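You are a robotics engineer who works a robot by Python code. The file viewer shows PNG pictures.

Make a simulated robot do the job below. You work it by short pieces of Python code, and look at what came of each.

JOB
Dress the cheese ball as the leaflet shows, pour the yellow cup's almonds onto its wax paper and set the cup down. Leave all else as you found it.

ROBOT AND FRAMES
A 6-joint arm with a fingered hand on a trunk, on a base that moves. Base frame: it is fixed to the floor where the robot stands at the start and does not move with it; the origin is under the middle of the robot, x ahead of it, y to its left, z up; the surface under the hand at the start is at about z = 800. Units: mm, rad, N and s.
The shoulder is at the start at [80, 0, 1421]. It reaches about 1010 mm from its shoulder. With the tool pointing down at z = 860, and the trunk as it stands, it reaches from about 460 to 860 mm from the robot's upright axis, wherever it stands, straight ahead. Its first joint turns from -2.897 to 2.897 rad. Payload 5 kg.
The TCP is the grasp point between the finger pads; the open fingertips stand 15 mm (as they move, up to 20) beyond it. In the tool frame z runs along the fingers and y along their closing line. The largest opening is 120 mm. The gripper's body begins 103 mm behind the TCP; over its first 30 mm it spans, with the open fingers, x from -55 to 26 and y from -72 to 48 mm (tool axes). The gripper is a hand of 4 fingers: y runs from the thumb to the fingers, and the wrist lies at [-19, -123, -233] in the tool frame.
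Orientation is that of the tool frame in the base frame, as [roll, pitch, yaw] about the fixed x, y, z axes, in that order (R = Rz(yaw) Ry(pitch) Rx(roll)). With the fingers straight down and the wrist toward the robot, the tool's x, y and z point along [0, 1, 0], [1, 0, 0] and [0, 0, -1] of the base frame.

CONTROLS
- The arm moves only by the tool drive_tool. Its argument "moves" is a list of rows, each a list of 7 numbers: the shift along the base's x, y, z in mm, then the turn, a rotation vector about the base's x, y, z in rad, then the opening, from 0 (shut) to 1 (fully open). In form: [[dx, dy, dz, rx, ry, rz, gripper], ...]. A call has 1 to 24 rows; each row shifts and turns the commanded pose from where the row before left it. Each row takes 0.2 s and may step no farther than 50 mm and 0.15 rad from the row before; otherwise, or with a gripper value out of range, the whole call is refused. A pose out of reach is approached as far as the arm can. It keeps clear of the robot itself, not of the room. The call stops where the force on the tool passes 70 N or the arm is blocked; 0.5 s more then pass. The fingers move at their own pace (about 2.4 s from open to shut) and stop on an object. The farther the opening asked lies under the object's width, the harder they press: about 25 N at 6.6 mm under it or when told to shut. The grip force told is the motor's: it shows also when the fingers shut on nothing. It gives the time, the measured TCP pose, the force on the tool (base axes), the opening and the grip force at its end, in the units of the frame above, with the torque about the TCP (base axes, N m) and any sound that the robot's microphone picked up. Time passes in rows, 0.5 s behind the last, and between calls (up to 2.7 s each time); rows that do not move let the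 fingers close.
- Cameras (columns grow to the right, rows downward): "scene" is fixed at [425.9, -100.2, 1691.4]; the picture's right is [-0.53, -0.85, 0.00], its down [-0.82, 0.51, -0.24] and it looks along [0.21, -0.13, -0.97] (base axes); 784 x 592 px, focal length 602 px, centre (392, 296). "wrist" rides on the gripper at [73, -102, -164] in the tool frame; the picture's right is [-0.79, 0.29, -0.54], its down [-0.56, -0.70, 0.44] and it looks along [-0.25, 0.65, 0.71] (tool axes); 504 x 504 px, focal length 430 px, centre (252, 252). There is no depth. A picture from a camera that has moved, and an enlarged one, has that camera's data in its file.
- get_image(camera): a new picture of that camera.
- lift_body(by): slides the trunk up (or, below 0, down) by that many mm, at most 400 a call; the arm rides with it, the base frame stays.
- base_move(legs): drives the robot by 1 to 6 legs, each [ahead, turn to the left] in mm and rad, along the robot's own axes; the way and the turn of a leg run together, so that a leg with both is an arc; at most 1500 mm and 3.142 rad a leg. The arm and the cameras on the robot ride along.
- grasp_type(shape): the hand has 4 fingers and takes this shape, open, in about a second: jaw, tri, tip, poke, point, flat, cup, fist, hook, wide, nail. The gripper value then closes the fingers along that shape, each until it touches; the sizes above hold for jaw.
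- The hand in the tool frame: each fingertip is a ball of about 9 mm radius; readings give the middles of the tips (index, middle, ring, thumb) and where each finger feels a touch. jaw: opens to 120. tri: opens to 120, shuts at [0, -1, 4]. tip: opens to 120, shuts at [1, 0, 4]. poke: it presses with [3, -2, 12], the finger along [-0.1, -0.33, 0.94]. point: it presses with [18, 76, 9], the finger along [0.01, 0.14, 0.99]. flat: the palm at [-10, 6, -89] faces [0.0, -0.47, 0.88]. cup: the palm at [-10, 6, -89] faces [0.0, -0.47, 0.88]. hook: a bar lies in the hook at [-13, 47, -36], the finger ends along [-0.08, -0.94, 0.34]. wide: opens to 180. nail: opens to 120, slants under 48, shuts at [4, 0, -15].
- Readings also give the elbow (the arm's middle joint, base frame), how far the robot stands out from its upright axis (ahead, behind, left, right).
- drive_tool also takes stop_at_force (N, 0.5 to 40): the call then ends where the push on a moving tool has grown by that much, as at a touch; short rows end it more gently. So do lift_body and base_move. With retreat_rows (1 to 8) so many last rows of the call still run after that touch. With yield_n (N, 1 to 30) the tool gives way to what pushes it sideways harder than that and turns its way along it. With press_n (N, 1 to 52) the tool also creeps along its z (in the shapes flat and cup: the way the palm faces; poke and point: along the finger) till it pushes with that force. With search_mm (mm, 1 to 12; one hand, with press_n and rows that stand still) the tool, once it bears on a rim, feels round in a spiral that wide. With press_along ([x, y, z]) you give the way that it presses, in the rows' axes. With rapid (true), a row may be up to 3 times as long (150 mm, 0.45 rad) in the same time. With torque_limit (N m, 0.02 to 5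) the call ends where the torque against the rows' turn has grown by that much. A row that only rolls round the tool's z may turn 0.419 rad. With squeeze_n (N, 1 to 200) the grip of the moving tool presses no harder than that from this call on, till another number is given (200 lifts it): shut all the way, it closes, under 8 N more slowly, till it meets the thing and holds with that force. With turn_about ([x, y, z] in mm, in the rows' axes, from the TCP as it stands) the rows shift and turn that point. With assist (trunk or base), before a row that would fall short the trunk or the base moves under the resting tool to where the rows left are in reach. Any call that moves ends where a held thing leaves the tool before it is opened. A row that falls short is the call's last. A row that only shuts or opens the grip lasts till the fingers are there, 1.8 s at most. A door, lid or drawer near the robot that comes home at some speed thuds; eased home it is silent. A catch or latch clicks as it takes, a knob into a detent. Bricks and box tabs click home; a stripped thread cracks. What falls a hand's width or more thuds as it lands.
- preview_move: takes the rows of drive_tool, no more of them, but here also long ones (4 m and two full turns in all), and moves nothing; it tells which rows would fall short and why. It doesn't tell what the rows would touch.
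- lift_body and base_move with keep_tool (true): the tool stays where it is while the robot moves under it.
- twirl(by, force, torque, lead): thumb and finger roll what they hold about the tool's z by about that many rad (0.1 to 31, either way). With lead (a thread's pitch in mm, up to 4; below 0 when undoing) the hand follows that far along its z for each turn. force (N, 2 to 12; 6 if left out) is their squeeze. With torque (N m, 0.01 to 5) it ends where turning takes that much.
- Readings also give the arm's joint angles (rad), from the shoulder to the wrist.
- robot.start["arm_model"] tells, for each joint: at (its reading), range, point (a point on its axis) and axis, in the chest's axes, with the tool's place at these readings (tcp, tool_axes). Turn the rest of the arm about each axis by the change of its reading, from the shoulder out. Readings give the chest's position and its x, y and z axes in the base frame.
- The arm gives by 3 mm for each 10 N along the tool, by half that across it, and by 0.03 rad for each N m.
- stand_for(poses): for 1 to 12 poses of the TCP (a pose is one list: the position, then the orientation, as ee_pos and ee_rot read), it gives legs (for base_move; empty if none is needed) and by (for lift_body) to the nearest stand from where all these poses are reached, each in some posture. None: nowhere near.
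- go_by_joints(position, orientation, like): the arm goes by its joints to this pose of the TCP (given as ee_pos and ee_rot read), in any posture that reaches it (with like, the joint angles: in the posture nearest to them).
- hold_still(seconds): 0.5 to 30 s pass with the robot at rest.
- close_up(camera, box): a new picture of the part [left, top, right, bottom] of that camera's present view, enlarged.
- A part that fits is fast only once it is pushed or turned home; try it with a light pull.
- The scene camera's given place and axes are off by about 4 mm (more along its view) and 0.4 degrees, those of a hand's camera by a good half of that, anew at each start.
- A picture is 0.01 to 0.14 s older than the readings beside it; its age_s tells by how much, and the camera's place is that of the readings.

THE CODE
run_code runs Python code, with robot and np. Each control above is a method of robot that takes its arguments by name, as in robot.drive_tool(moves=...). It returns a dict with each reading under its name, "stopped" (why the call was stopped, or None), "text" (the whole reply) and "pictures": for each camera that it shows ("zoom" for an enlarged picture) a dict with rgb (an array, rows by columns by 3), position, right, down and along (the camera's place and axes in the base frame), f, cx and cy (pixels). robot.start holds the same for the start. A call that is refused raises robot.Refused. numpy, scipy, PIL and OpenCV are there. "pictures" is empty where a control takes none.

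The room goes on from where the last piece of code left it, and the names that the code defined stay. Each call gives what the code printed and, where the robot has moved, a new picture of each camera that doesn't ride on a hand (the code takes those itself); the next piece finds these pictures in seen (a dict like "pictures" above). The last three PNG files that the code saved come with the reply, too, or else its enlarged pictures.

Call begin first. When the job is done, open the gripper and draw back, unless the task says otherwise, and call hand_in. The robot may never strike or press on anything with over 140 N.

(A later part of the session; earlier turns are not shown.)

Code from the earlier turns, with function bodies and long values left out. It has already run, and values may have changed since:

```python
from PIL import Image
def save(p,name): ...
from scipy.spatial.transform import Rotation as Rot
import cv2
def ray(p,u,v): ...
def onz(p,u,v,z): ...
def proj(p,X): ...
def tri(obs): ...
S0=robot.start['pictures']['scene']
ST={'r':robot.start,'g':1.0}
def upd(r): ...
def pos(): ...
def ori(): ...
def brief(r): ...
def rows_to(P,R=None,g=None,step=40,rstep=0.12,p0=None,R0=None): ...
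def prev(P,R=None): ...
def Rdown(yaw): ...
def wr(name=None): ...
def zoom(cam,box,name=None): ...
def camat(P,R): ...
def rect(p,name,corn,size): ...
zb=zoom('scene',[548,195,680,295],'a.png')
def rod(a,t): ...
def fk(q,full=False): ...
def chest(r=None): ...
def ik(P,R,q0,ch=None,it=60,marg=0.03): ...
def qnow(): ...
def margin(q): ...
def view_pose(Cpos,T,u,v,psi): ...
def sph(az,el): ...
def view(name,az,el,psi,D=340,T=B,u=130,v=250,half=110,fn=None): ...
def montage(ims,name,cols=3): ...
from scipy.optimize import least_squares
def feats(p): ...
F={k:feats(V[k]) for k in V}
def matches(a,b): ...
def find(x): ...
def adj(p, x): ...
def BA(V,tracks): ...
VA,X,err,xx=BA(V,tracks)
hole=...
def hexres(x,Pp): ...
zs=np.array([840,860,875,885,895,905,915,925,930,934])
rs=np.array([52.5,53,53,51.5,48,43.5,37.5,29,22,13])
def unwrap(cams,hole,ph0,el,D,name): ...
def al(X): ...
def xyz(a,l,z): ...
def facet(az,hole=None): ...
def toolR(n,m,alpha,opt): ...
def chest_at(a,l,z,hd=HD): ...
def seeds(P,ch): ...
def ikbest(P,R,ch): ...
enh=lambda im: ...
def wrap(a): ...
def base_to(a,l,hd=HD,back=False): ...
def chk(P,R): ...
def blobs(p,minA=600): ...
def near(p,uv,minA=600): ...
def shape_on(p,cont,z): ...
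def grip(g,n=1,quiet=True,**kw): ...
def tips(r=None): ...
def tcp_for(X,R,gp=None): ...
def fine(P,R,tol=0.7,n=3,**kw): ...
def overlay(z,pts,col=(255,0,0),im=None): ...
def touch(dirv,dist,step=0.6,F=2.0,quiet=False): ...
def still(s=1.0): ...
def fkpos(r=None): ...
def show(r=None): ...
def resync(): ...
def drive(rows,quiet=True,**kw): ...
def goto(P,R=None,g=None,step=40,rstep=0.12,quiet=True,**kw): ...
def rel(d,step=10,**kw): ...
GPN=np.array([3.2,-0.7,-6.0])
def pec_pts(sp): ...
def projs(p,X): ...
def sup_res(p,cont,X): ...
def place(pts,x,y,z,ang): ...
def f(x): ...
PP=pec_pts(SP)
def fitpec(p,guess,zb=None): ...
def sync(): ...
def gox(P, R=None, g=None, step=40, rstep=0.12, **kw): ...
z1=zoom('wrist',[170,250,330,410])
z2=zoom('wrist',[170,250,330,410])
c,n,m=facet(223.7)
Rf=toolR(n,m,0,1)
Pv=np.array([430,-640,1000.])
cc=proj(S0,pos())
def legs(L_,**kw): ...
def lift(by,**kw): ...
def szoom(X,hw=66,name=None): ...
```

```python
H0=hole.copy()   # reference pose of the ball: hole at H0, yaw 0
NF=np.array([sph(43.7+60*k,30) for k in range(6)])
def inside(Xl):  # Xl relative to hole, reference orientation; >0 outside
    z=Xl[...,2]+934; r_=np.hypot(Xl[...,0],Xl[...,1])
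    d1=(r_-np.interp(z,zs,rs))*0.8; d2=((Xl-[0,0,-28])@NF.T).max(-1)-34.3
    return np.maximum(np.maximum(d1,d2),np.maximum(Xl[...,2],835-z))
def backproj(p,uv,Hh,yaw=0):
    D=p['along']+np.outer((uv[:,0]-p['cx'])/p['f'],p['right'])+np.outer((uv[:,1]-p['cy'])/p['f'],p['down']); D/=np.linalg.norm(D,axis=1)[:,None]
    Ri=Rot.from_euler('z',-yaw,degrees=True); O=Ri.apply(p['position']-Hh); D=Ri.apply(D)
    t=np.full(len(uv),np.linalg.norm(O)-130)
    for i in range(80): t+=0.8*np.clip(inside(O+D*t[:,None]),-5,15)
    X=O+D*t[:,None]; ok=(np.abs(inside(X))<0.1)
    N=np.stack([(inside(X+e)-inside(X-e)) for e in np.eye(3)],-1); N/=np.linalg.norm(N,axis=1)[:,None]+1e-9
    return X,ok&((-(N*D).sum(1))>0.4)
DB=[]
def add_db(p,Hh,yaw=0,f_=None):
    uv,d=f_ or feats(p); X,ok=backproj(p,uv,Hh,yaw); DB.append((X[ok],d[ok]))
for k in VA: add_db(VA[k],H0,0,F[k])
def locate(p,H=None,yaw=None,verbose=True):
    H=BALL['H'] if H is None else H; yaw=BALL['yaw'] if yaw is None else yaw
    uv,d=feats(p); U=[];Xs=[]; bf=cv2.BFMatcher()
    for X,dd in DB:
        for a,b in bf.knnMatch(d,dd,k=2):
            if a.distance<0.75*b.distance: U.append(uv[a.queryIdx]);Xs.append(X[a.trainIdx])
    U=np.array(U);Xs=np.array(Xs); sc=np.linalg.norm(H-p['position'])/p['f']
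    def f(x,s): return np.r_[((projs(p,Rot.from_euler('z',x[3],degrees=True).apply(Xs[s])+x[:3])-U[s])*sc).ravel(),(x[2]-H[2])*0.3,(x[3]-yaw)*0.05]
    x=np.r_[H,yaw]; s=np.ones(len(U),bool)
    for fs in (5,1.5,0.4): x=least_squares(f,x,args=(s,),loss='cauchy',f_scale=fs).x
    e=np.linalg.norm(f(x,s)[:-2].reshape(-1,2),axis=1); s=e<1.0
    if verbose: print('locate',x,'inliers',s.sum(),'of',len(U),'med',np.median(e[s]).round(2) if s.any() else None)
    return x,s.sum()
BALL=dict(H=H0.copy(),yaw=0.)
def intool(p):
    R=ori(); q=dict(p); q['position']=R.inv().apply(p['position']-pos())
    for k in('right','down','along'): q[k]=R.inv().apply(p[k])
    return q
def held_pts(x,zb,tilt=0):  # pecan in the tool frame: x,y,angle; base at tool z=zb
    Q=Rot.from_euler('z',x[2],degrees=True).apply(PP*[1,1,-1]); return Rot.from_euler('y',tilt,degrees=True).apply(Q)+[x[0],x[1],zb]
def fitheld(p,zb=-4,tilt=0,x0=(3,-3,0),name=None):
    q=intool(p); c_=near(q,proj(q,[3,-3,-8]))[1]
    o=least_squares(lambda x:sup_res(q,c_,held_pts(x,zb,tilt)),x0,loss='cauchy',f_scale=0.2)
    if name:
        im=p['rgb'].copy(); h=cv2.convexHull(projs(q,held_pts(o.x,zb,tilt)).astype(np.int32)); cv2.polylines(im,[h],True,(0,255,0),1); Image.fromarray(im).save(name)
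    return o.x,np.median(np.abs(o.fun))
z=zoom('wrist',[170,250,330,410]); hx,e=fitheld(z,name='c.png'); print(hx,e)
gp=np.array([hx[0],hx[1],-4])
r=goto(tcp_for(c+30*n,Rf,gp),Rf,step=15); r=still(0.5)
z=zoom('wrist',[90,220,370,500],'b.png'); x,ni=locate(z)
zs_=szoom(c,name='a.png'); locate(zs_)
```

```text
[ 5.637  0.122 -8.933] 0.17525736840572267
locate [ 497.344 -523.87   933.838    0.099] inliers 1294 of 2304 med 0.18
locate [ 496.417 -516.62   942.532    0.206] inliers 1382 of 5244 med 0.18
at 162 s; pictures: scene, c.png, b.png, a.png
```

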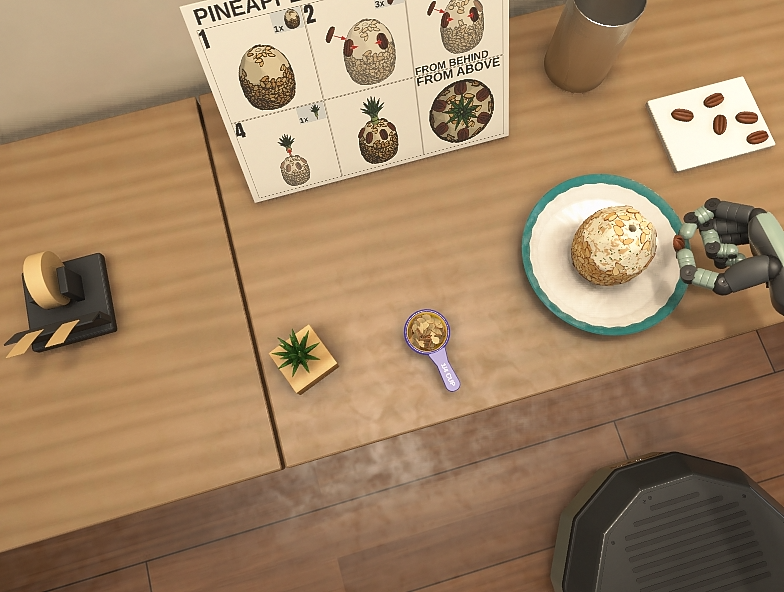

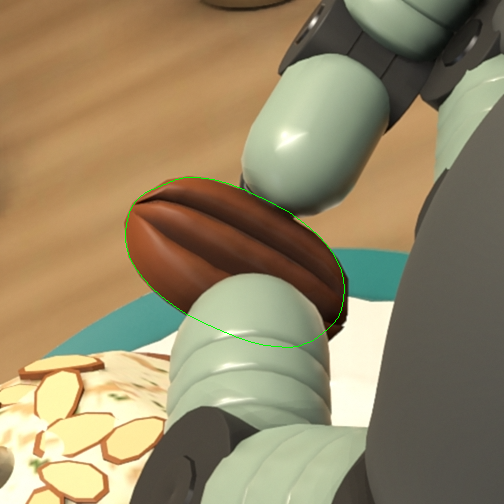

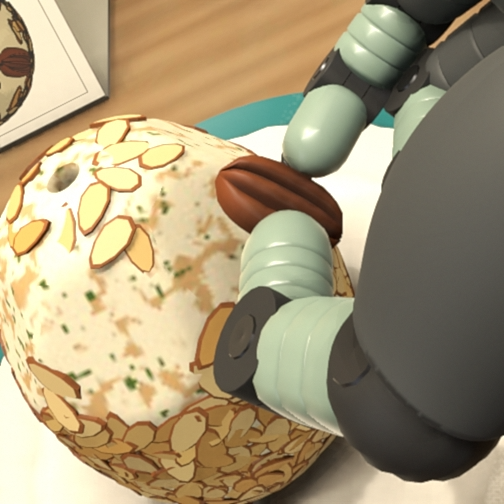

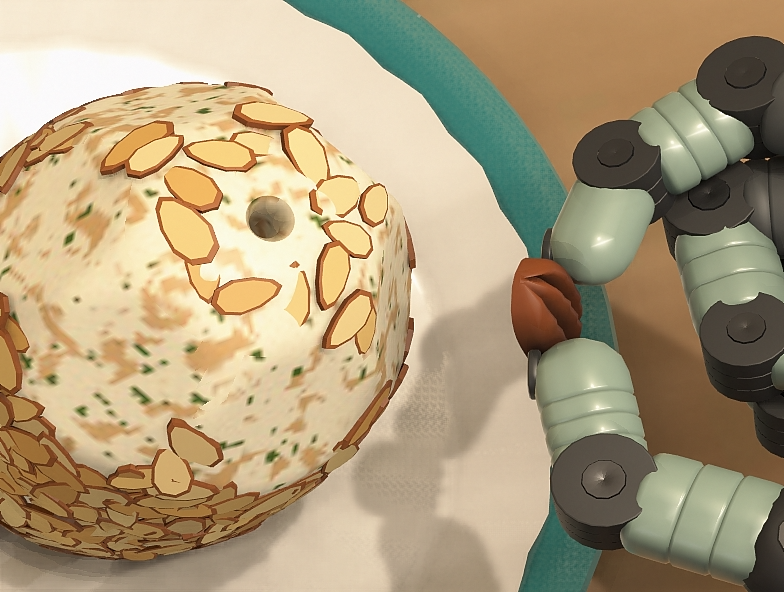

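```python
def free_edge(p,uv):
    im=p['rgb'].astype(float); r_,g_,b_=im[...,0],im[...,1],im[...,2]
    c_=near(p,uv)[1]
    fing=((g_>0.97*r_)&(r_<215)&(g_-b_<35)&(r_>0.6*g_))|((np.abs(r_-g_)<0.2*r_)&(r_<95))
    fing=cv2.morphologyEx(fing.astype(np.uint8),cv2.MORPH_OPEN,np.ones((3,3),np.uint8))
    fing=cv2.dilate(fing,np.ones((11,11),np.uint8))
    keep=fing[c_[:,1].astype(int),c_[:,0].astype(int)]==0
    h=cv2.convexHull(c_.astype(np.float32))
    dh=np.array([cv2.pointPolygonTest(h,(float(u),float(v)),True) for u,v in c_])
    return c_[keep&(dh<2.5)][::2]
def hull_d(p,pts,X):
    from scipy.spatial import ConvexHull
    eq=ConvexHull(projs(p,X)).equations
    return ((pts@eq[:,:2].T+eq[:,2]).max(1)+0.5)*np.linalg.norm(X[0]-p['position'])/p['f']
def held6(x): return (Rot.from_euler('y',x[4],degrees=True)*Rot.from_euler('x',x[5],degrees=True)*Rot.from_euler('z',x[3],degrees=True)).apply(PP*[1,1,-1])+x[:3]
def fitheld(ps,x0=(3,-3,-4,0,0,0),sig=(5,5,0.5,10,2,2),name=None):
    qs=[intool(p) for p in ps]; x0=np.array(x0,float); cen=held6(x0).mean(0)
    E=[free_edge(q,proj(q,cen)) for q in qs]
    def f(x):
        X=held6(x[:6]); out=[(x[:6]-x0)/sig*0.5]
        for i,(q,e) in enumerate(zip(qs,E)):
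            off=x[6+3*(i-1):9+3*(i-1)] if i else np.zeros(3)
            out+= [hull_d(q,e,X+off),off*0.2]
        return np.concatenate(out)
    o=least_squares(f,np.r_[x0,np.zeros(3*(len(ps)-1))],loss='soft_l1',f_scale=0.3,diff_step=None)
    if name:
        ims=[]
        for i,(q,e) in enumerate(zip(qs,E)):
            off=o.x[6+3*(i-1):9+3*(i-1)] if i else np.zeros(3)
            im=q['rgb'].copy(); h=cv2.convexHull(projs(q,held6(o.x[:6])+off).astype(np.int32)); cv2.polylines(im,[h],True,(0,255,0),1)
            for u,v in e: im[int(v),int(u)]=(0,0,255)
            ims.append(cv2.resize(im,(int(im.shape[1]*504/im.shape[0]),504)))
        Image.fromarray(np.hstack(ims)).save(name)
    return o.x,np.median(np.abs(o.fun)).round(2)
z=zoom('wrist',[170,250,330,410])
print(fitheld([z],name='a.png')); print(fitheld([z,zs_],sig=(5,5,0.5,10,10,10),name='b.png'))
```

```text
(array([ 4.613, -1.251, -4.942, -0.645, -6.793, -0.39 ]), np.float64(0.11))
(array([ 4.329, -0.779, -4.345,  0.626, -7.495, -3.737, -0.359, -1.662,  0.225]), np.float64(0.11))
at 162 s; pictures: a.png, b.png
```

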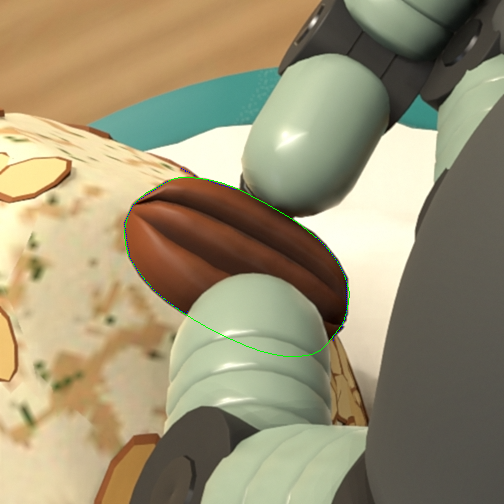

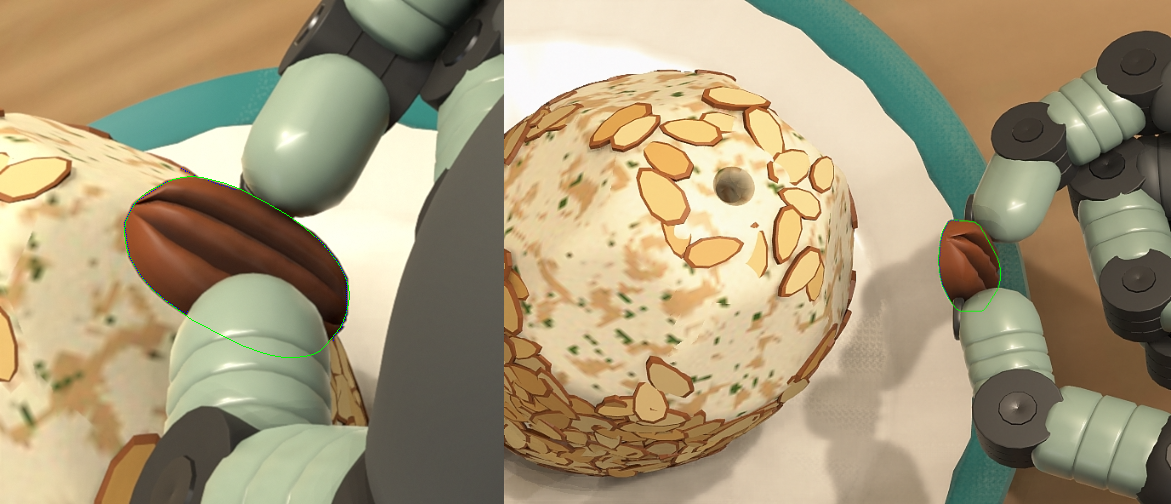

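```python
hx=np.array([4.4,-1.0,-4.5,0,-7,-2])
def heldR(x): return Rot.from_euler('y',x[4],degrees=True)*Rot.from_euler('x',x[5],degrees=True)*Rot.from_euler('z',x[3],degrees=True)
z=zoom('wrist',[90,220,370,500]); x,ni=locate(z); sync()
c,n,m=facet(223.7+x[3],x[:3]); Rf=toolR(n,m,0,1)*heldR(hx).inv()
r=gox(tcp_for(c+8*n,Rf,hx[:3]),Rf,step=6); r=still(0.5); show()
z=zoom('wrist',[90,220,370,500]); x,ni=locate(z); sync()
c,n,m=facet(223.7+x[3],x[:3]); d=pos()+ori().apply(hx[:3])-c; print('off n,m,t',d@n,d@m,d@np.cross(n,m))
r=gox(tcp_for(c+4*n,Rf,hx[:3]),Rf,step=2)
r=touch(-n,9,step=0.4,F=2.0,quiet=True); r=still(1); show(); print('Fn',np.array(r['mean force'])@n)
z=zoom('wrist',[90,220,370,500],'b.png'); x,ni=locate(z)
c,n,m=facet(223.7+x[3],x[:3]); d=pos()+ori().apply(hx[:3])-c; print('off n,m,t',d@n,d@m,d@np.cross(n,m))
zs_=szoom(c,name='a.png')
```

```text
locate [ 497.335 -523.862  933.853    0.116] inliers 1342 of 2345 med 0.18
[465.5, -554.8, 904.2] F [-0.26, -0.03, -0.05] op 11.5 gf 5.1 (array([  4.1,  12.8, -14.5]), array([  3.4, -19. , -15.1])) touch [[-1.0, 6.1, -7.1], None, None, [-1.1, -11.8, -6.5]] None
locate [ 497.371 -523.011  934.47     0.038] inliers 886 of 2017 med 0.19
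off n,m,t 8.599550945667314 -0.8811707521259668 -0.09722823010963423
clock:167.2 | ee_pos:[470.2, -550.3, 900.4] | ee_rot:[-3.098, -1.169, 0.751] | ft_force:[-0.2, -0.8, 0.4] | moment:[0.0, 0.03, -0.05] | opening:11.5 | grip_force:5.0 | joint angles:[-0.068, -0.007, 0.0, 1.403, 1.082, -0.351, 0.171] | elbow:[-90.8, -555.2, 1072.1] | STOP: stopped in row 12: the force on the tool changed by as much as was asked; the commanded pose now lies on the row's line, as far along as the tool got
    touch: [[-1.8, 6.4, -7.3], -, -, [-1.9, -12.3, -7.1]] / joints allow a turn about the tool's z of: [0.0, 0.0] / stopped in row 12: the force on the tool changed by as much as was asked; the commanded pose now lies on the row's line, as far along as the tool got
[470.2, -550.3, 900.4] F [-0.23, -0.31, 0.22] op 11.5 gf 5.0 (array([  4.1,  12.8, -14.5]), array([  3.4, -19. , -15.1])) touch [[-0.9, 6.4, -6.9], None, None, [-1.8, -12.3, -6.5]] None
Fn 0.439522200415077
locate [ 496.287 -524.053  934.748   -0.112] inliers 784 of 2008 med 0.2
off n,m,t -0.4050299871083862 -0.3704409692590771 -0.19849415632546455
at 168 s; pictures: scene, b.png, a.png
```

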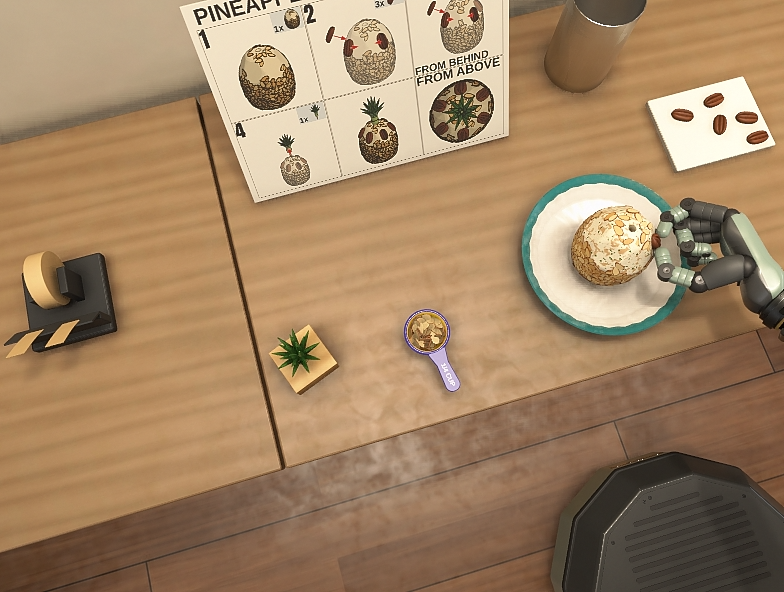

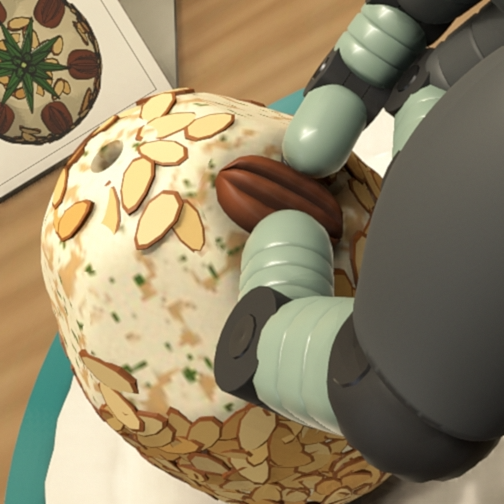

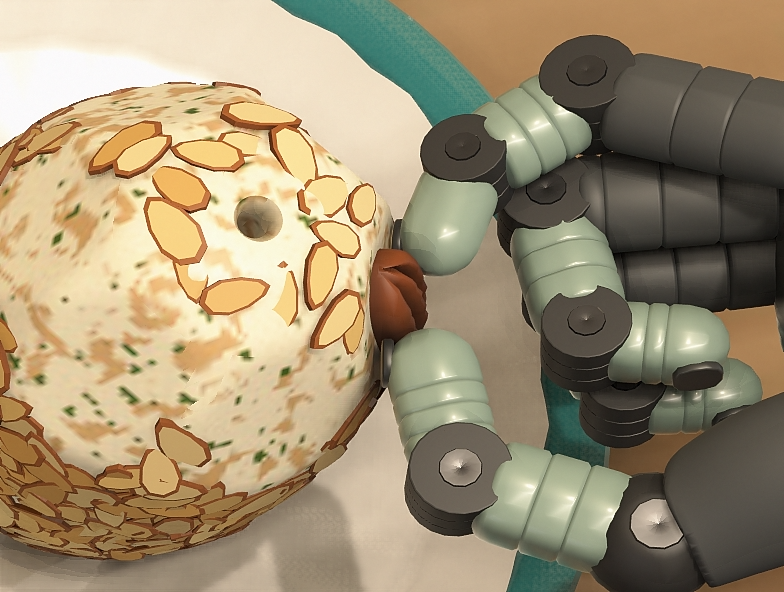

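```python
SBOX=[548,195,680,295]
def ballshift(ref=None):
    ref=zb if ref is None else ref
    z=zoom('scene',SBOX); out=[]
    g=lambda im:cv2.cvtColor(im,cv2.COLOR_RGB2GRAY).astype(np.float32)
    for (x0,y0,x1,y1) in [(385,110,560,290),(150,300,260,440),(280,460,440,520)]:
        T=g(ref['rgb'])[y0:y1,x0:x1]; I=g(z['rgb']); Mm=cv2.matchTemplate(I,T,cv2.TM_CCOEFF_NORMED); _,mx,_,loc=cv2.minMaxLoc(Mm)
        out.append((loc[0]-x0,loc[1]-y0,round(mx,2)))
    return out,z
print(ballshift()[0])
for i in range(10):
    r=drive([list(-n*0.4)+[0,0,0,0]]+[[0,0,0,0,0,0,0]]*4); Fm=np.array(r['mean force'])
    print(i,'Fn %.2f Fm %.2f Ft %.2f'%(Fm@n,Fm@m,Fm@np.cross(n,m)),r['opening'],r['touch'],ballshift()[0],[l for l in r['text'].split('\n') if 'sound' in l or 'heard' in l])
    if Fm@n>3.5: break
z=zoom('wrist',[90,220,370,500],'b.png'); x,ni=locate(z); z=zoom('wrist',[170,250,330,410]); print(fitheld([z],x0=hx))
zs_=szoom(c,name='a.png')
```

```text
[(0, 0, 1.0), (0, 0, 0.99), (0, 0, 0.99)]
0 Fn 1.47 Fm -1.06 Ft -0.48 11.6 [[-0.8, 5.7, -6.9], None, None, [-2.2, -12.1, -7.1]] [(0, 0, 0.98), (0, 0, 0.97), (0, 0, 0.98)] []
1 Fn 1.80 Fm -1.64 Ft -0.58 11.6 [[-0.2, 5.6, -6.3], None, None, [-2.2, -11.7, -6.8]] [(0, 0, 0.96), (0, 0, 0.91), (0, 0, 0.95)] []
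2 Fn 2.93 Fm 0.24 Ft -0.32 11.9 [[-1.9, 5.4, -7.2], None, None, [-1.8, -11.9, -7.1]] [(-1, 0, 0.96), (-1, 0, 0.9), (-1, 0, 0.97)] []
3 Fn 2.51 Fm -0.47 Ft -0.36 12.0 [[-0.2, 5.2, -6.9], None, None, [-2.1, -10.8, -7.9]] [(-4, -1, 0.96), (-4, -1, 0.96), (-4, -1, 0.92)] []
4 Fn 2.38 Fm -1.05 Ft -0.61 12.0 [[-0.8, 5.9, -7.7], None, None, [-1.6, -11.9, -6.4]] [(-4, -1, 0.95), (-4, -1, 0.96), (-4, -1, 0.92)] []
5 Fn 2.28 Fm -0.63 Ft -0.35 12.0 [[-0.7, 5.7, -7.0], None, None, [-2.2, -11.7, -6.7]] [(-4, -1, 0.95), (-4, -1, 0.96), (-4, -1, 0.92)] []
6 Fn 4.12 Fm 0.39 Ft 0.30 12.1 [[-1.2, 6.4, -8.4], None, None, [-2.0, -12.5, -7.0]] [(-7, -2, 0.98), (-6, -1, 0.92), (-6, -2, 0.95)] []
locate [ 498.898 -523.922  933.208    0.201] inliers 825 of 1980 med 0.19
(array([ 11.083,  -9.442, -26.663, -18.945, -11.396, -23.304]), np.float64(0.24))
at 176 s; pictures: scene, b.png, a.png
```

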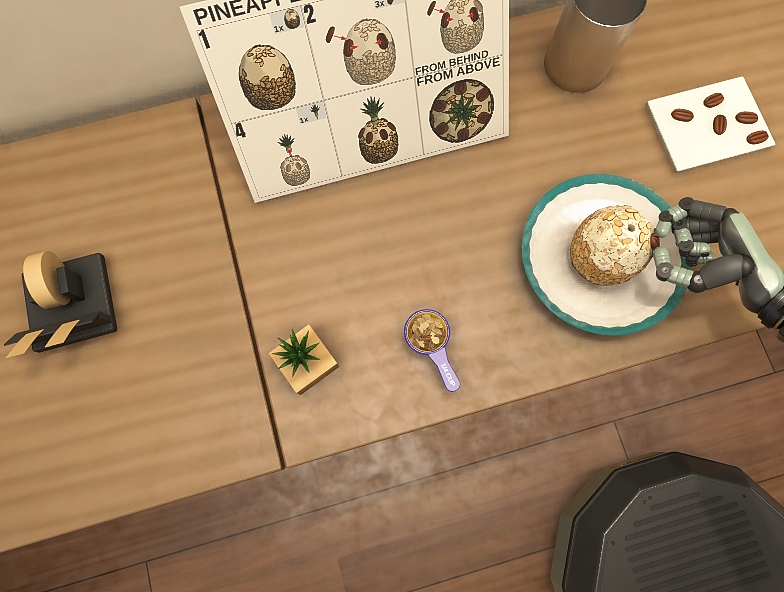

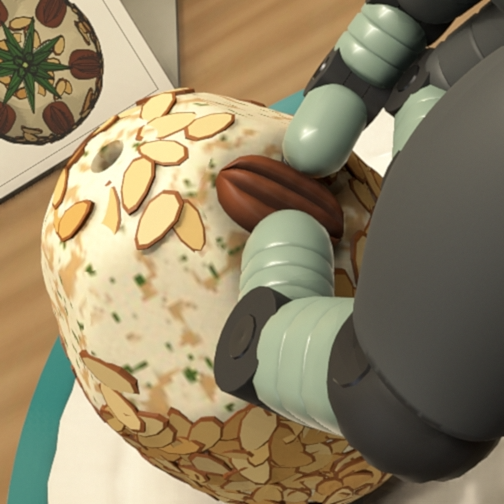

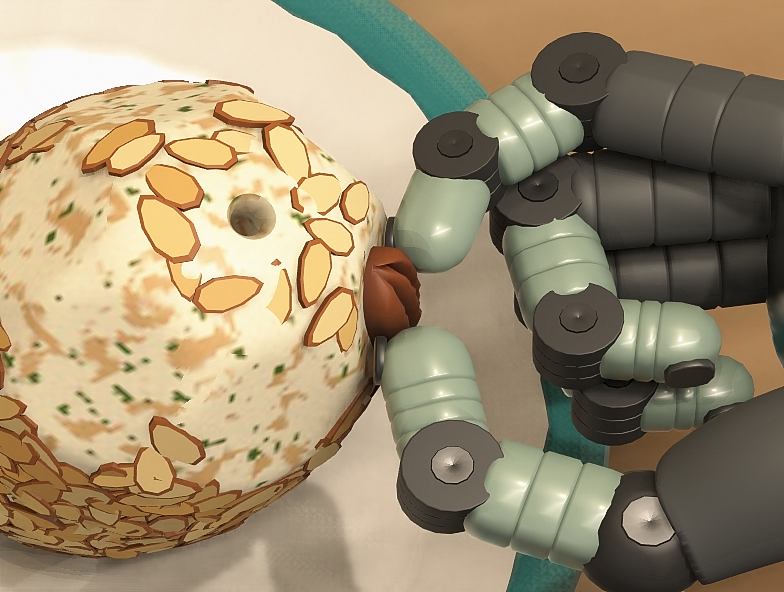

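```python
def stepF(d,n,m,k=5):
    r=drive([list(d)+[0,0,0,ST['g']]]+[[0,0,0,0,0,0,ST['g']]]*k); Fm=np.array(r['mean force'])
    f3=np.array([Fm@n,Fm@m,Fm@np.cross(n,m)]); return f3,r
for i in range(9):
    f3,r=stepF(n*0.3,n,m); print(i,f3,r['opening'],ballshift()[0],r['stopped'])
    if f3[0]<-0.4: break
z=zoom('wrist',[90,220,370,500],'b.png'); x,ni=locate(z)
c,n,m=facet(223.7+x[3],x[:3]); d=pos()+ori().apply(hx[:3])-c; print('off n,m,t',d@n,d@m,d@np.cross(n,m))
zs_=szoom(c,name='a.png')
```

```text
0 [ 2.776 -0.968 -0.191] 12.0 [(-7, -2, 0.95), (-6, -1, 0.89), (-7, -2, 0.87)] None
1 [ 2.417 -1.038 -0.206] 12.0 [(-7, -2, 0.95), (-7, -2, 0.88), (-7, -2, 0.87)] None
2 [ 1.801  1.709 -0.088] 12.0 [(-7, -2, 0.96), (-6, -1, 0.94), (-6, -2, 0.89)] None
3 [ 1.54   2.021 -0.079] 12.0 [(-7, -2, 0.96), (-6, -1, 0.94), (-6, -2, 0.89)] None
4 [ 1.704  2.134 -0.343] 12.0 [(-7, -2, 0.97), (-6, -1, 0.94), (-6, -2, 0.89)] None
5 [ 1.673  2.094 -0.074] 12.0 [(-7, -2, 0.97), (-6, -1, 0.93), (-6, -2, 0.9)] None
6 [ 0.375  1.262 -0.084] 11.9 [(-7, -2, 0.97), (-6, -1, 0.93), (-6, -2, 0.89)] None
7 [-0.125  0.188 -0.179] 11.8 [(-7, -2, 0.97), (-6, -1, 0.93), (-6, -2, 0.9)] None
8 [ 0.107 -0.143  0.074] 11.2 [(-7, -2, 0.97), (-6, -1, 0.93), (-6, -2, 0.9)] None
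locate [ 498.118 -522.843  933.002   -0.056] inliers 833 of 1933 med 0.19
off n,m,t 0.47434344804757 -0.5921761247274793 -0.4635862680204057
at 188 s; pictures: scene, b.png, a.png
```

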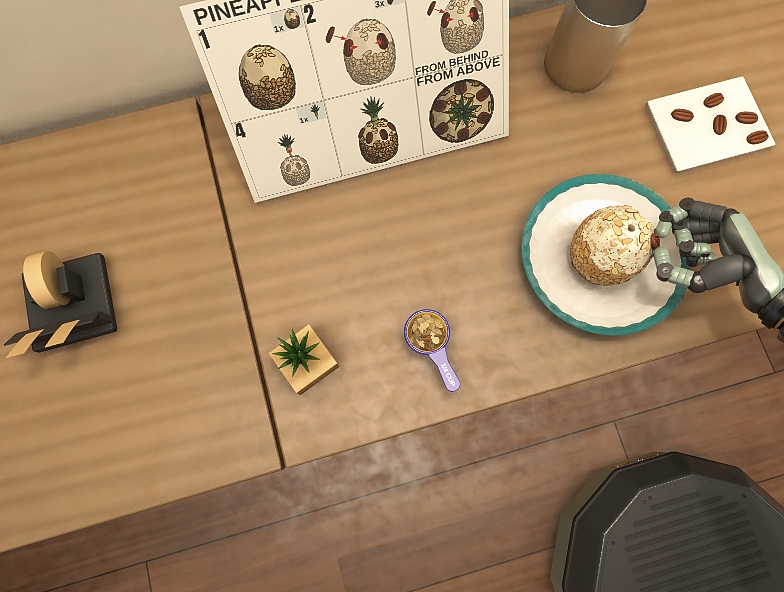

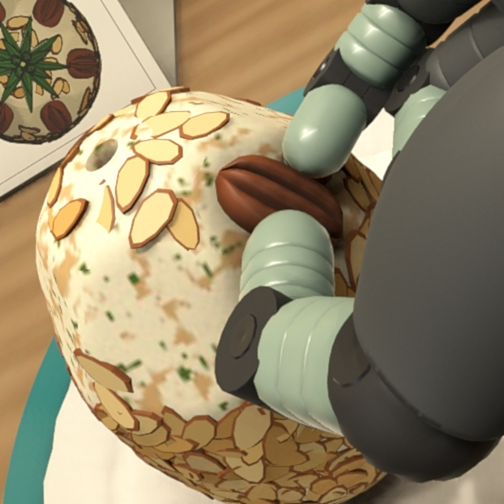

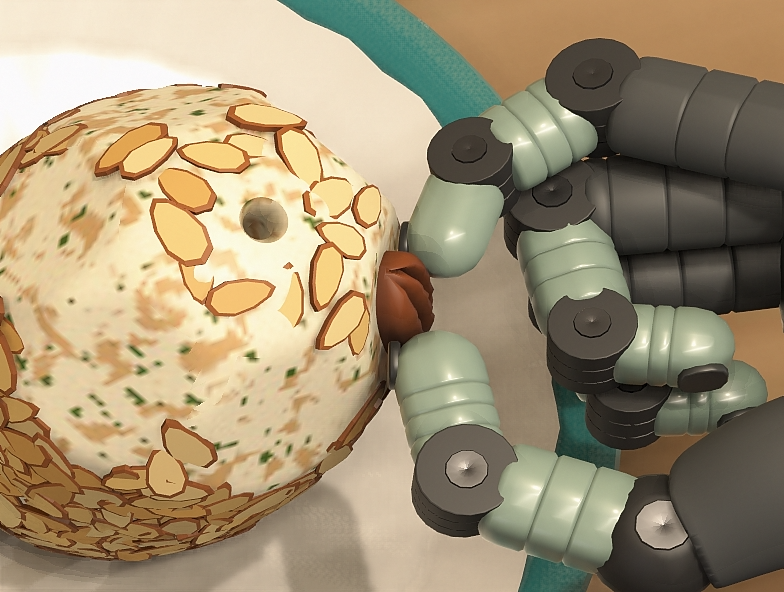

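```python
def extra(r): 
    return [l for l in r['text'].split('\n') if any(k in l for k in('sound','heard','click','crack','thud'))]
def servoF(target,n,m,it=8,tol=0.5,mx=0.6,log=True):
    f3,r=stepF(np.zeros(3),n,m,3); t=np.cross(n,m)
    for i in range(it):
        e=np.array(target)-f3
        if np.linalg.norm(e[:2])<tol: break
        d=np.clip(e/np.array([3.5,5,8]),-mx,mx)
        f3,r=stepF(-(d[0]*n+d[1]*m+d[2]*t),n,m,4)
        if log: print('  ',d.round(2),f3.round(2),r['opening'],ballshift()[0][:2],extra(r))
        if r['stopped']: break
    return f3
r=drive([[0,0,0,0,0,0,0]]*2,squeeze_n=7)
for tg in [(1.5,1,0),(3,2.2,0),(4.5,3.3,0),(6,4.3,0)]:
    print(tg); f3=servoF(tg,n,m,it=5)
z=zoom('wrist',[90,220,370,500],'b.png'); x,ni=locate(z)
c,n,m=facet(223.7+x[3],x[:3]); d=pos()+ori().apply(hx[:3])-c; print('off n,m,t',d@n,d@m,d@np.cross(n,m))
zs_=szoom(c,name='a.png')
```

```text
(1.5, 1, 0)
   [0.27 0.22 0.01] [ 0.32  0.14 -0.26] 10.6 [(-7, -2, 0.98), (-6, -1, 0.93)] []
   [0.34 0.17 0.03] [ 0.18  0.07 -0.12] 10.9 [(-7, -2, 0.94), (-6, -2, 0.93)] []
   [0.38 0.19 0.02] [ 1.72 -0.24  0.  ] 11.0 [(-7, -2, 0.98), (-7, -2, 0.92)] []
   [-0.06  0.25 -0.  ] [1.39 0.41 0.15] 10.6 [(-7, -2, 0.96), (-7, -2, 0.88)] []
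   [ 0.03  0.12 -0.02] [1.31 0.29 0.21] 10.6 [(-7, -2, 0.97), (-7, -2, 0.89)] []
(3, 2.2, 0)
   [ 0.55  0.44 -0.02] [0.84 0.22 0.24] 10.6 [(-7, -2, 0.97), (-7, -2, 0.9)] []
   [ 0.6   0.4  -0.03] [2.77 1.46 0.43] 10.7 [(-8, -2, 0.95), (-7, -2, 0.89)] []
   [ 0.07  0.15 -0.05] [ 2.81  1.15 -0.19] 10.6 [(-8, -2, 0.96), (-8, -3, 0.95)] []
   [0.06 0.21 0.02] [ 2.92  1.12 -0.61] 10.6 [(-8, -2, 0.96), (-8, -3, 0.95)] []
   [0.02 0.22 0.08] [ 3.5   1.54 -0.58] 10.6 [(-8, -2, 0.95), (-8, -3, 0.94)] []
(4.5, 3.3, 0)
   [0.41 0.41 0.07] [ 3.22  1.71 -0.29] 10.6 [(-8, -2, 0.95), (-8, -3, 0.93)] []
   [0.36 0.32 0.04] [ 3.63  2.17 -0.49] 11.0 [(-9, -2, 0.93), (-8, -3, 0.92)] []
   [0.25 0.23 0.06] [4.32 2.49 1.02] 11.0 [(-9, -3, 0.97), (-8, -3, 0.94)] []
   [ 0.05  0.16 -0.13] [4.45 3.57 0.52] 11.0 [(-9, -3, 0.97), (-8, -3, 0.92)] []
(6, 4.3, 0)
   [ 0.49  0.22 -0.09] [ 5.34  2.78 -0.12] 11.0 [(-10, -3, 0.94), (-9, -3, 0.96)] []
   [0.19 0.3  0.01] [ 5.34  2.87 -0.22] 11.0 [(-10, -3, 0.95), (-9, -3, 0.96)] []
   [0.19 0.29 0.03] [ 4.76  3.76 -0.05] 11.0 [(-10, -3, 0.96), (-9, -3, 0.96)] []
   [0.35 0.11 0.01] [5.93 3.83 0.13] 10.9 [(-10, -3, 0.98), (-10, -3, 0.91)] []
locate [ 500.977 -522.478  934.539   -0.306] inliers 817 of 1871 med 0.19
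off n,m,t 0.48549142747644225 -7.002376109143474 1.8968627597651613
at 212 s; pictures: scene, b.png, a.png
```

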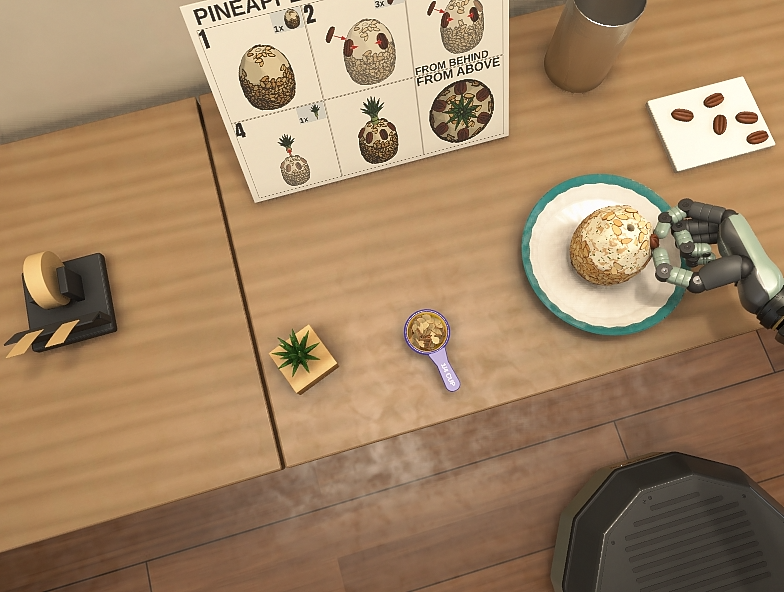

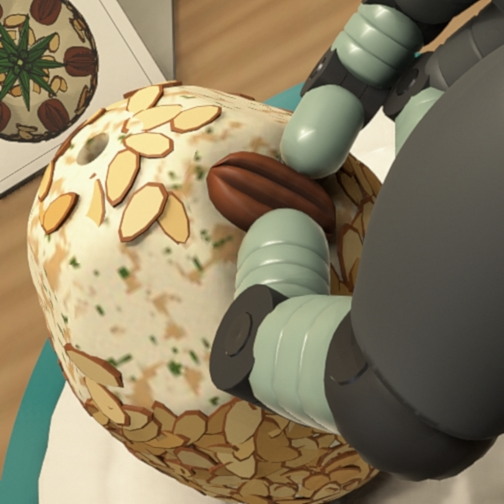

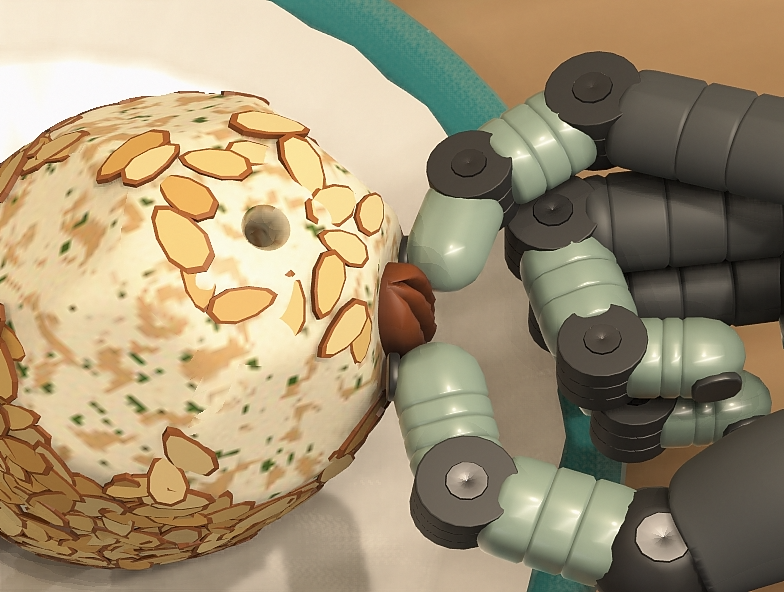

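```python
def blobs(p,minA=600):
    im=cv2.GaussianBlur(p['rgb'],(3,3),0).astype(float); r_,g_,b_=im[...,0],im[...,1],im[...,2]
    m=((g_<0.56*r_)&(g_<110))|((im.sum(-1)<110)&(r_>1.45*g_))
    m=cv2.morphologyEx(m.astype(np.uint8),cv2.MORPH_CLOSE,np.ones((3,3),np.uint8))
    cs,_=cv2.findContours(m,cv2.RETR_EXTERNAL,cv2.CHAIN_APPROX_NONE); m2=np.zeros_like(m)
    cv2.drawContours(m2,cs,-1,1,-1); m=cv2.morphologyEx(m2,cv2.MORPH_OPEN,cv2.getStructuringElement(cv2.MORPH_ELLIPSE,(13,13)))
    cs,_=cv2.findContours(m,cv2.RETR_EXTERNAL,cv2.CHAIN_APPROX_NONE); out=[]
    for c in cs:
        if cv2.contourArea(c)>minA:
            h=cv2.convexHull(c); Mo=cv2.moments(h); out.append((np.array([Mo['m10']/Mo['m00']+.5,Mo['m01']/Mo['m00']+.5]),c[:,0,:]+0.5))
    return out
def onfacet(x,az,bx):  # x: off m, off t, off n, spin, pitch
    c,n,m=facet(az+bx[3],bx[:3]); t=np.cross(n,m); Mx=np.array([m,t,n]).T
    return ((Rot.from_euler('y',x[4],degrees=True)*Rot.from_euler('z',x[3],degrees=True)).apply(PP)+x[:3])@Mx.T+c
def fiton(az,obs,sig=(8,8,3,15,1),name=None,x0=(0,0,0,0,0)):
    E=[free_edge(p,proj(p,onfacet(np.array(x0,float),az,bx).mean(0))) for p,bx in obs]
    f=lambda x:np.concatenate([hull_d(p,e,onfacet(x,az,bx)) for (p,bx),e in zip(obs,E)]+[x/sig*2])
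    o=least_squares(f,np.array(x0,float),loss='cauchy',f_scale=0.4)
    ims=[]
    for (p,bx),e in zip(obs,E):
        im=p['rgb'].copy(); cv2.polylines(im,[cv2.convexHull(projs(p,onfacet(o.x,az,bx)).astype(np.int32))],True,(0,255,0),1)
        cv2.polylines(im,[cv2.convexHull(projs(p,onfacet(np.zeros(5),az,bx)).astype(np.int32))],True,(0,200,255),1)
        for u,v in e: im[int(v),int(u)]=(0,0,255)
        ims.append(cv2.resize(im,(int(im.shape[1]*504/im.shape[0]),504)))
    if name: Image.fromarray(np.hstack(ims)).save(name)
    return o.x.round(1),np.median(np.abs(o.fun)).round(2)
xs,_=locate(zs_)
print(fiton(223.7,[(z,x),(zs_,xs)],name='a.png'))
r=still(2); print(r['mean force'])
f3=servoF((1,0,0),n,m,it=6,mx=0.8)
for i in range(7):
    f3,r=stepF(n*0.3,n,m); print(i,f3,r['opening'],ballshift()[0][:2],r['stopped'])
    if f3[0]<-0.5: break
z=zoom('wrist',[90,220,370,500]); x,ni=locate(z); zs_=szoom(c); xs,_=locate(zs_)
print(fiton(223.7,[(z,x),(zs_,xs)],name='b.png'))
```

```text
locate [ 498.195 -515.182  942.345    0.072] inliers 1410 of 5534 med 0.18
(array([-1.9, -1.6, -0.3, 15.4, -3.7]), np.float64(0.39))
[-2.38, -2.08, 6.16]
   [-0.8  -0.74  0.01] [3.08 1.84 0.01] 10.9 [(-11, -3, 0.95), (-10, -3, 0.96)] []
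   [-0.59 -0.37 -0.  ] [ 3.3   1.62 -0.09] 10.9 [(-11, -3, 0.96), (-10, -3, 0.96)] []
   [-0.66 -0.32  0.01] [ 3.06  2.04 -0.48] 10.9 [(-11, -3, 0.96), (-10, -3, 0.96)] []
   [-0.59 -0.41  0.06] [ 1.25  1.08 -0.21] 10.5 [(-10, -3, 0.98), (-10, -3, 0.91)] []
   [-0.07 -0.22  0.03] [0.57 0.88 0.27] 10.5 [(-10, -3, 0.98), (-10, -3, 0.9)] []
   [ 0.12 -0.18 -0.03] [0.5  1.13 0.02] 10.5 [(-10, -3, 0.98), (-10, -3, 0.9)] []
0 [ 0.323 -0.152  0.832] 10.6 [(-10, -3, 0.96), (-9, -3, 0.97)] None
1 [-0.023 -0.379 -0.005] 10.6 [(-10, -3, 0.96), (-9, -3, 0.97)] None
2 [ 0.129 -0.178 -0.154] 10.6 [(-10, -3, 0.96), (-9, -3, 0.97)] None
3 [-0.213 -0.085 -0.024] 10.6 [(-10, -3, 0.96), (-9, -3, 0.97)] None
4 [ 0.102 -0.348 -0.22 ] 10.7 [(-10, -3, 0.96), (-9, -3, 0.97)] None
5 [-0.121 -0.057  0.313] 10.7 [(-10, -3, 0.96), (-9, -3, 0.97)] None
6 [ 0.234 -0.054 -0.127] 10.7 [(-10, -3, 0.96), (-9, -3, 0.97)] None
locate [ 499.64  -522.441  932.945    0.029] inliers 799 of 1874 med 0.18
locate [ 498.259 -515.22   942.513    0.298] inliers 1440 of 5539 med 0.19
Traceback (most recent call last):
  File "code41", line 36, in <module>
    print(fiton(223.7,[(z,x),(zs_,xs)],name='b.png'))
          ~~~~~^^^^^^^^^^^^^^^^^^^^^^^^^^^^^^^^^^^^^
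  File "code41", line 17, in fiton
    E=[free_edge(p,proj(p,onfacet(np.array(x0,float),az,bx).mean(0))) for p,bx in obs]
       ~~~~~~~~~^^^^^^^^^^^^^^^^^^^^^^^^^^^^^^^^^^^^^^^^^^^^^^^^^^^^^
  File "code36", line 4, in free_edge
    c_=near(p,uv)[1]
       ~~~~^^^^^^
  File "code22", line 12, in near
    return min(blobs(p,minA),key=lambda b:np.linalg.norm(b[0]-uv))
ValueError: min() iterable argument is empty
at 231 s; pictures: scene, a.png
```

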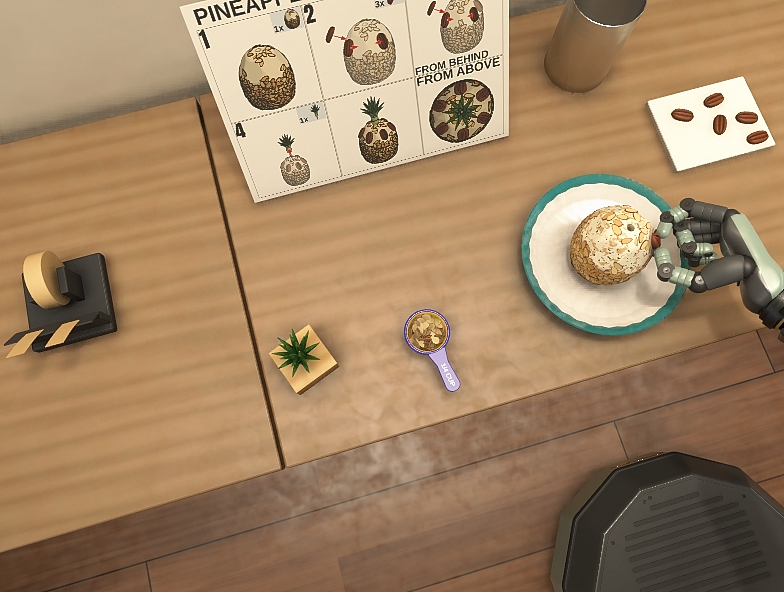

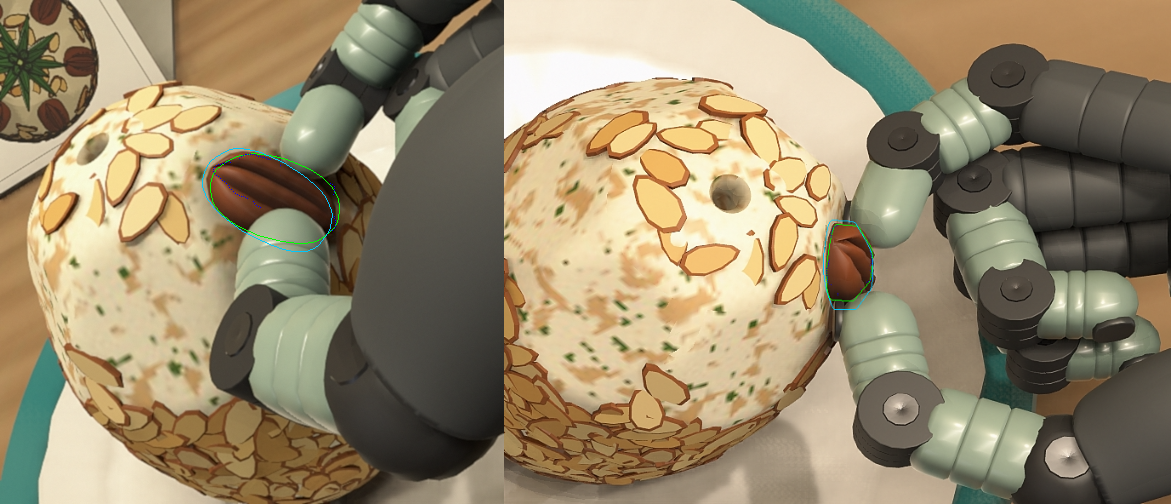

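```python
z2=zoom('wrist',[190,270,310,390],'a.png'); zs2=szoom(c,hw=40,name='b.png'); print(z2['rgb'][200:300:20,100:260:40].reshape(-1,3)); show()
```

```text
[[138  74  42]
 [125  74  51]
 [138  76  45]
 [ 61  39  27]
 [182 119  87]
 [ 73  46  34]
 [118  71  50]
 [110  63  38]
 [157  86  52]
 [147  82  50]
 [ 67  41  29]
 [ 96  56  36]
 [134  75  45]
 [145  90  62]
 [119  65  39]
 [ 63  37  27]
 [114  64  39]
 [118  66  41]
 [107  61  38]
 [187 189 154]]
[469.8, -551.4, 899.4] F [-0.08, -0.25, 0.07] op 10.7 gf 6.8 (array([  4.7,  12.9, -15.4]), array([  3.6, -19.3, -15.7])) touch [[1.0, 6.7, -7.8], None, None, [1.3, -12.2, -7.1]] None
at 231 s; pictures: a.png, b.png
```

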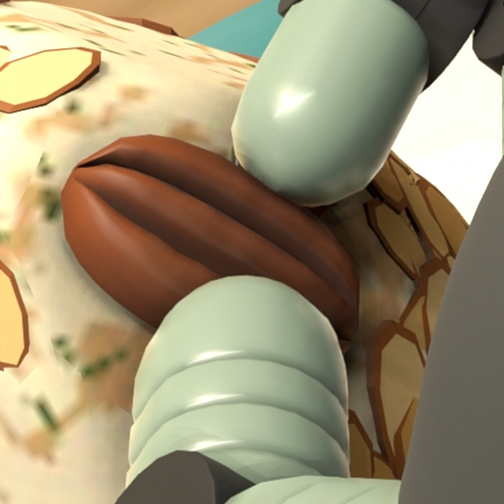

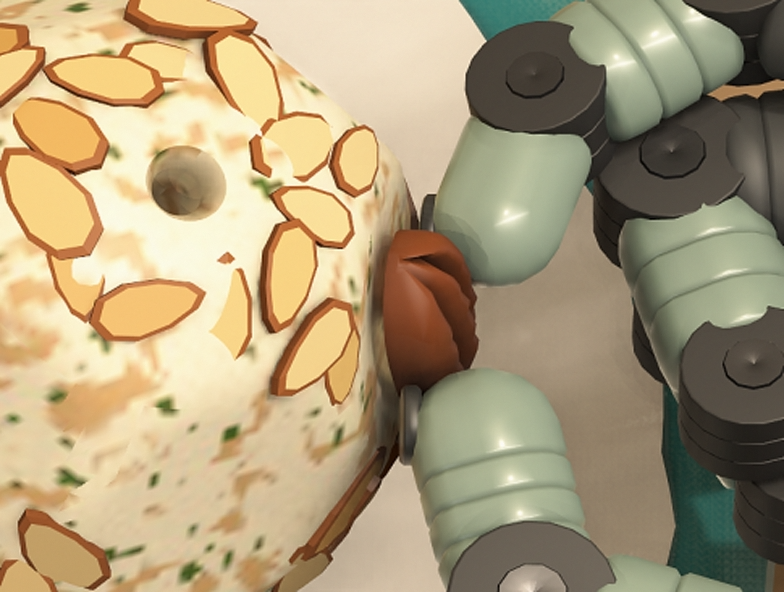

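```python
def blobs(p,minA=600):
    im=cv2.GaussianBlur(p['rgb'],(3,3),0).astype(float); r_,g_,b_=im[...,0],im[...,1],im[...,2]
    m=(((r_-g_)>0.34*r_)&(g_<112)&((r_-g_)>1.15*(g_-b_)))|((im.sum(-1)<110)&(r_>1.45*g_))
    m=cv2.morphologyEx(m.astype(np.uint8),cv2.MORPH_CLOSE,np.ones((3,3),np.uint8))
    cs,_=cv2.findContours(m,cv2.RETR_EXTERNAL,cv2.CHAIN_APPROX_NONE); m2=np.zeros_like(m)
    cv2.drawContours(m2,cs,-1,1,-1); m=cv2.morphologyEx(m2,cv2.MORPH_OPEN,cv2.getStructuringElement(cv2.MORPH_ELLIPSE,(11,11)))
    cs,_=cv2.findContours(m,cv2.RETR_EXTERNAL,cv2.CHAIN_APPROX_NONE); out=[]
    for c in cs:
        if cv2.contourArea(c)>minA:
            h=cv2.convexHull(c); Mo=cv2.moments(h); out.append((np.array([Mo['m10']/Mo['m00']+.5,Mo['m01']/Mo['m00']+.5]),c[:,0,:]+0.5))
    return out
print(fiton(223.7,[(z,x),(zs_,xs)],name='a.png'))
```

```text
(array([ 0.3, -0.9,  2. ,  3.4, -0. ]), np.float64(0.23))
at 231 s; pictures: a.png
```

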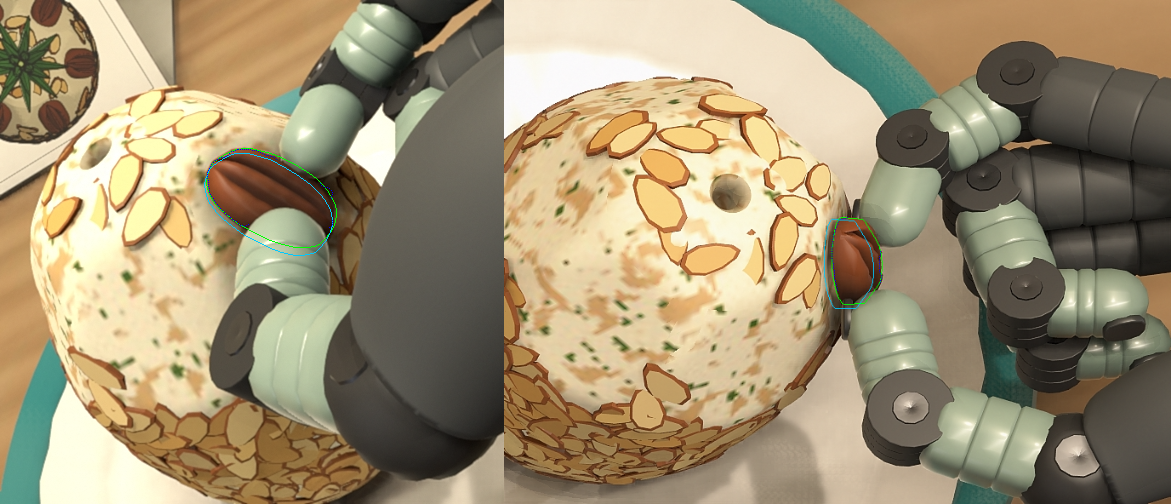

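```python
t=np.cross(n,m)
r=touch(-n,5,step=0.4,F=1.5,quiet=True)
dv=-(np.cos(np.radians(22))*n+np.sin(np.radians(22))*m)
def F3(r=None): 
    r=r or ST['r']; Fm=np.array(r.get('mean force',r['ft_force'])); return np.array([Fm@n,Fm@m,Fm@np.cross(n,m)]).round(2)
for i in range(2):
    r=drive([[0,0,0,0,0,0,0]]*8,press_n=4.5,press_along=list(map(float,dv))); print(F3(),ballshift()[0][:2],extra(r))
r=still(2); print(F3())
z=zoom('wrist',[90,220,370,500]); x,ni=locate(z); zs_=szoom(c); xs,_=locate(zs_)
print(fiton(223.7,[(z,x),(zs_,xs)],name='a.png'))
r=drive([[0,0,0,0,0,0,0]]*6,press_n=2,press_along=list(map(float,dv))); print(F3(),ballshift()[0][:2],extra(r))
r=drive([[0,0,0,0,0,0,0.16]]*3); r=still(1); print(F3(),extra(r)); show()
z=zoom('wrist',[90,220,370,500],'b.png'); zs_=szoom(c,name='c.png')
```

```text
clock:232.6 | ee_pos:[472.2, -550.6, 896.6] | ee_rot:[-3.097, -1.169, 0.751] | ft_force:[-0.4, 0.1, 0.3] | moment:[-0.01, -0.01, -0.01] | opening:10.3 | grip_force:6.8 | joint angles:[-0.068, -0.002, 0.0, 1.388, 1.108, -0.347, 0.143] | elbow:[-89.1, -552.3, 1071.3] | STOP: stopped in row 8: the force on the tool changed by as much as was asked; the commanded pose now lies on the row's line, as far along as the tool got
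    touch: [[0.4, 6.4, -7.9], -, -, [0.3, -11.6, -7.0]] / joints allow a turn about the tool's z of: [0.0, 0.0] / stopped in row 8: the force on the tool changed by as much as was asked; the commanded pose now lies on the row's line, as far along as the tool got
[ 3.2   1.57 -0.18] [(-10, -4, 0.94), (-9, -3, 0.93)] []
[ 3.45  1.33 -0.2 ] [(-12, -4, 0.97), (-11, -3, 0.95)] []
[ 3.8   1.82 -0.1 ]
locate [ 499.654 -522.429  933.385    0.01 ] inliers 842 of 1950 med 0.19
locate [ 498.582 -514.955  942.353    0.33 ] inliers 1451 of 5729 med 0.17
(array([-1.4, -1.5,  0.2,  5.4, -1.5]), np.float64(0.19))
[ 3.16  0.25 -0.02] [(-13, -4, 0.97), (-12, -4, 0.9)] []
[0.56 0.02 0.01] []
[473.6, -550.2, 895.3] F [-0.35, -0.32, 0.3] op 18.2 gf 0.1 (array([  3.8,  17.9, -13.4]), array([  2.7, -21. , -15.7])) touch None None
at 242 s; pictures: scene, a.png, b.png, c.png
```

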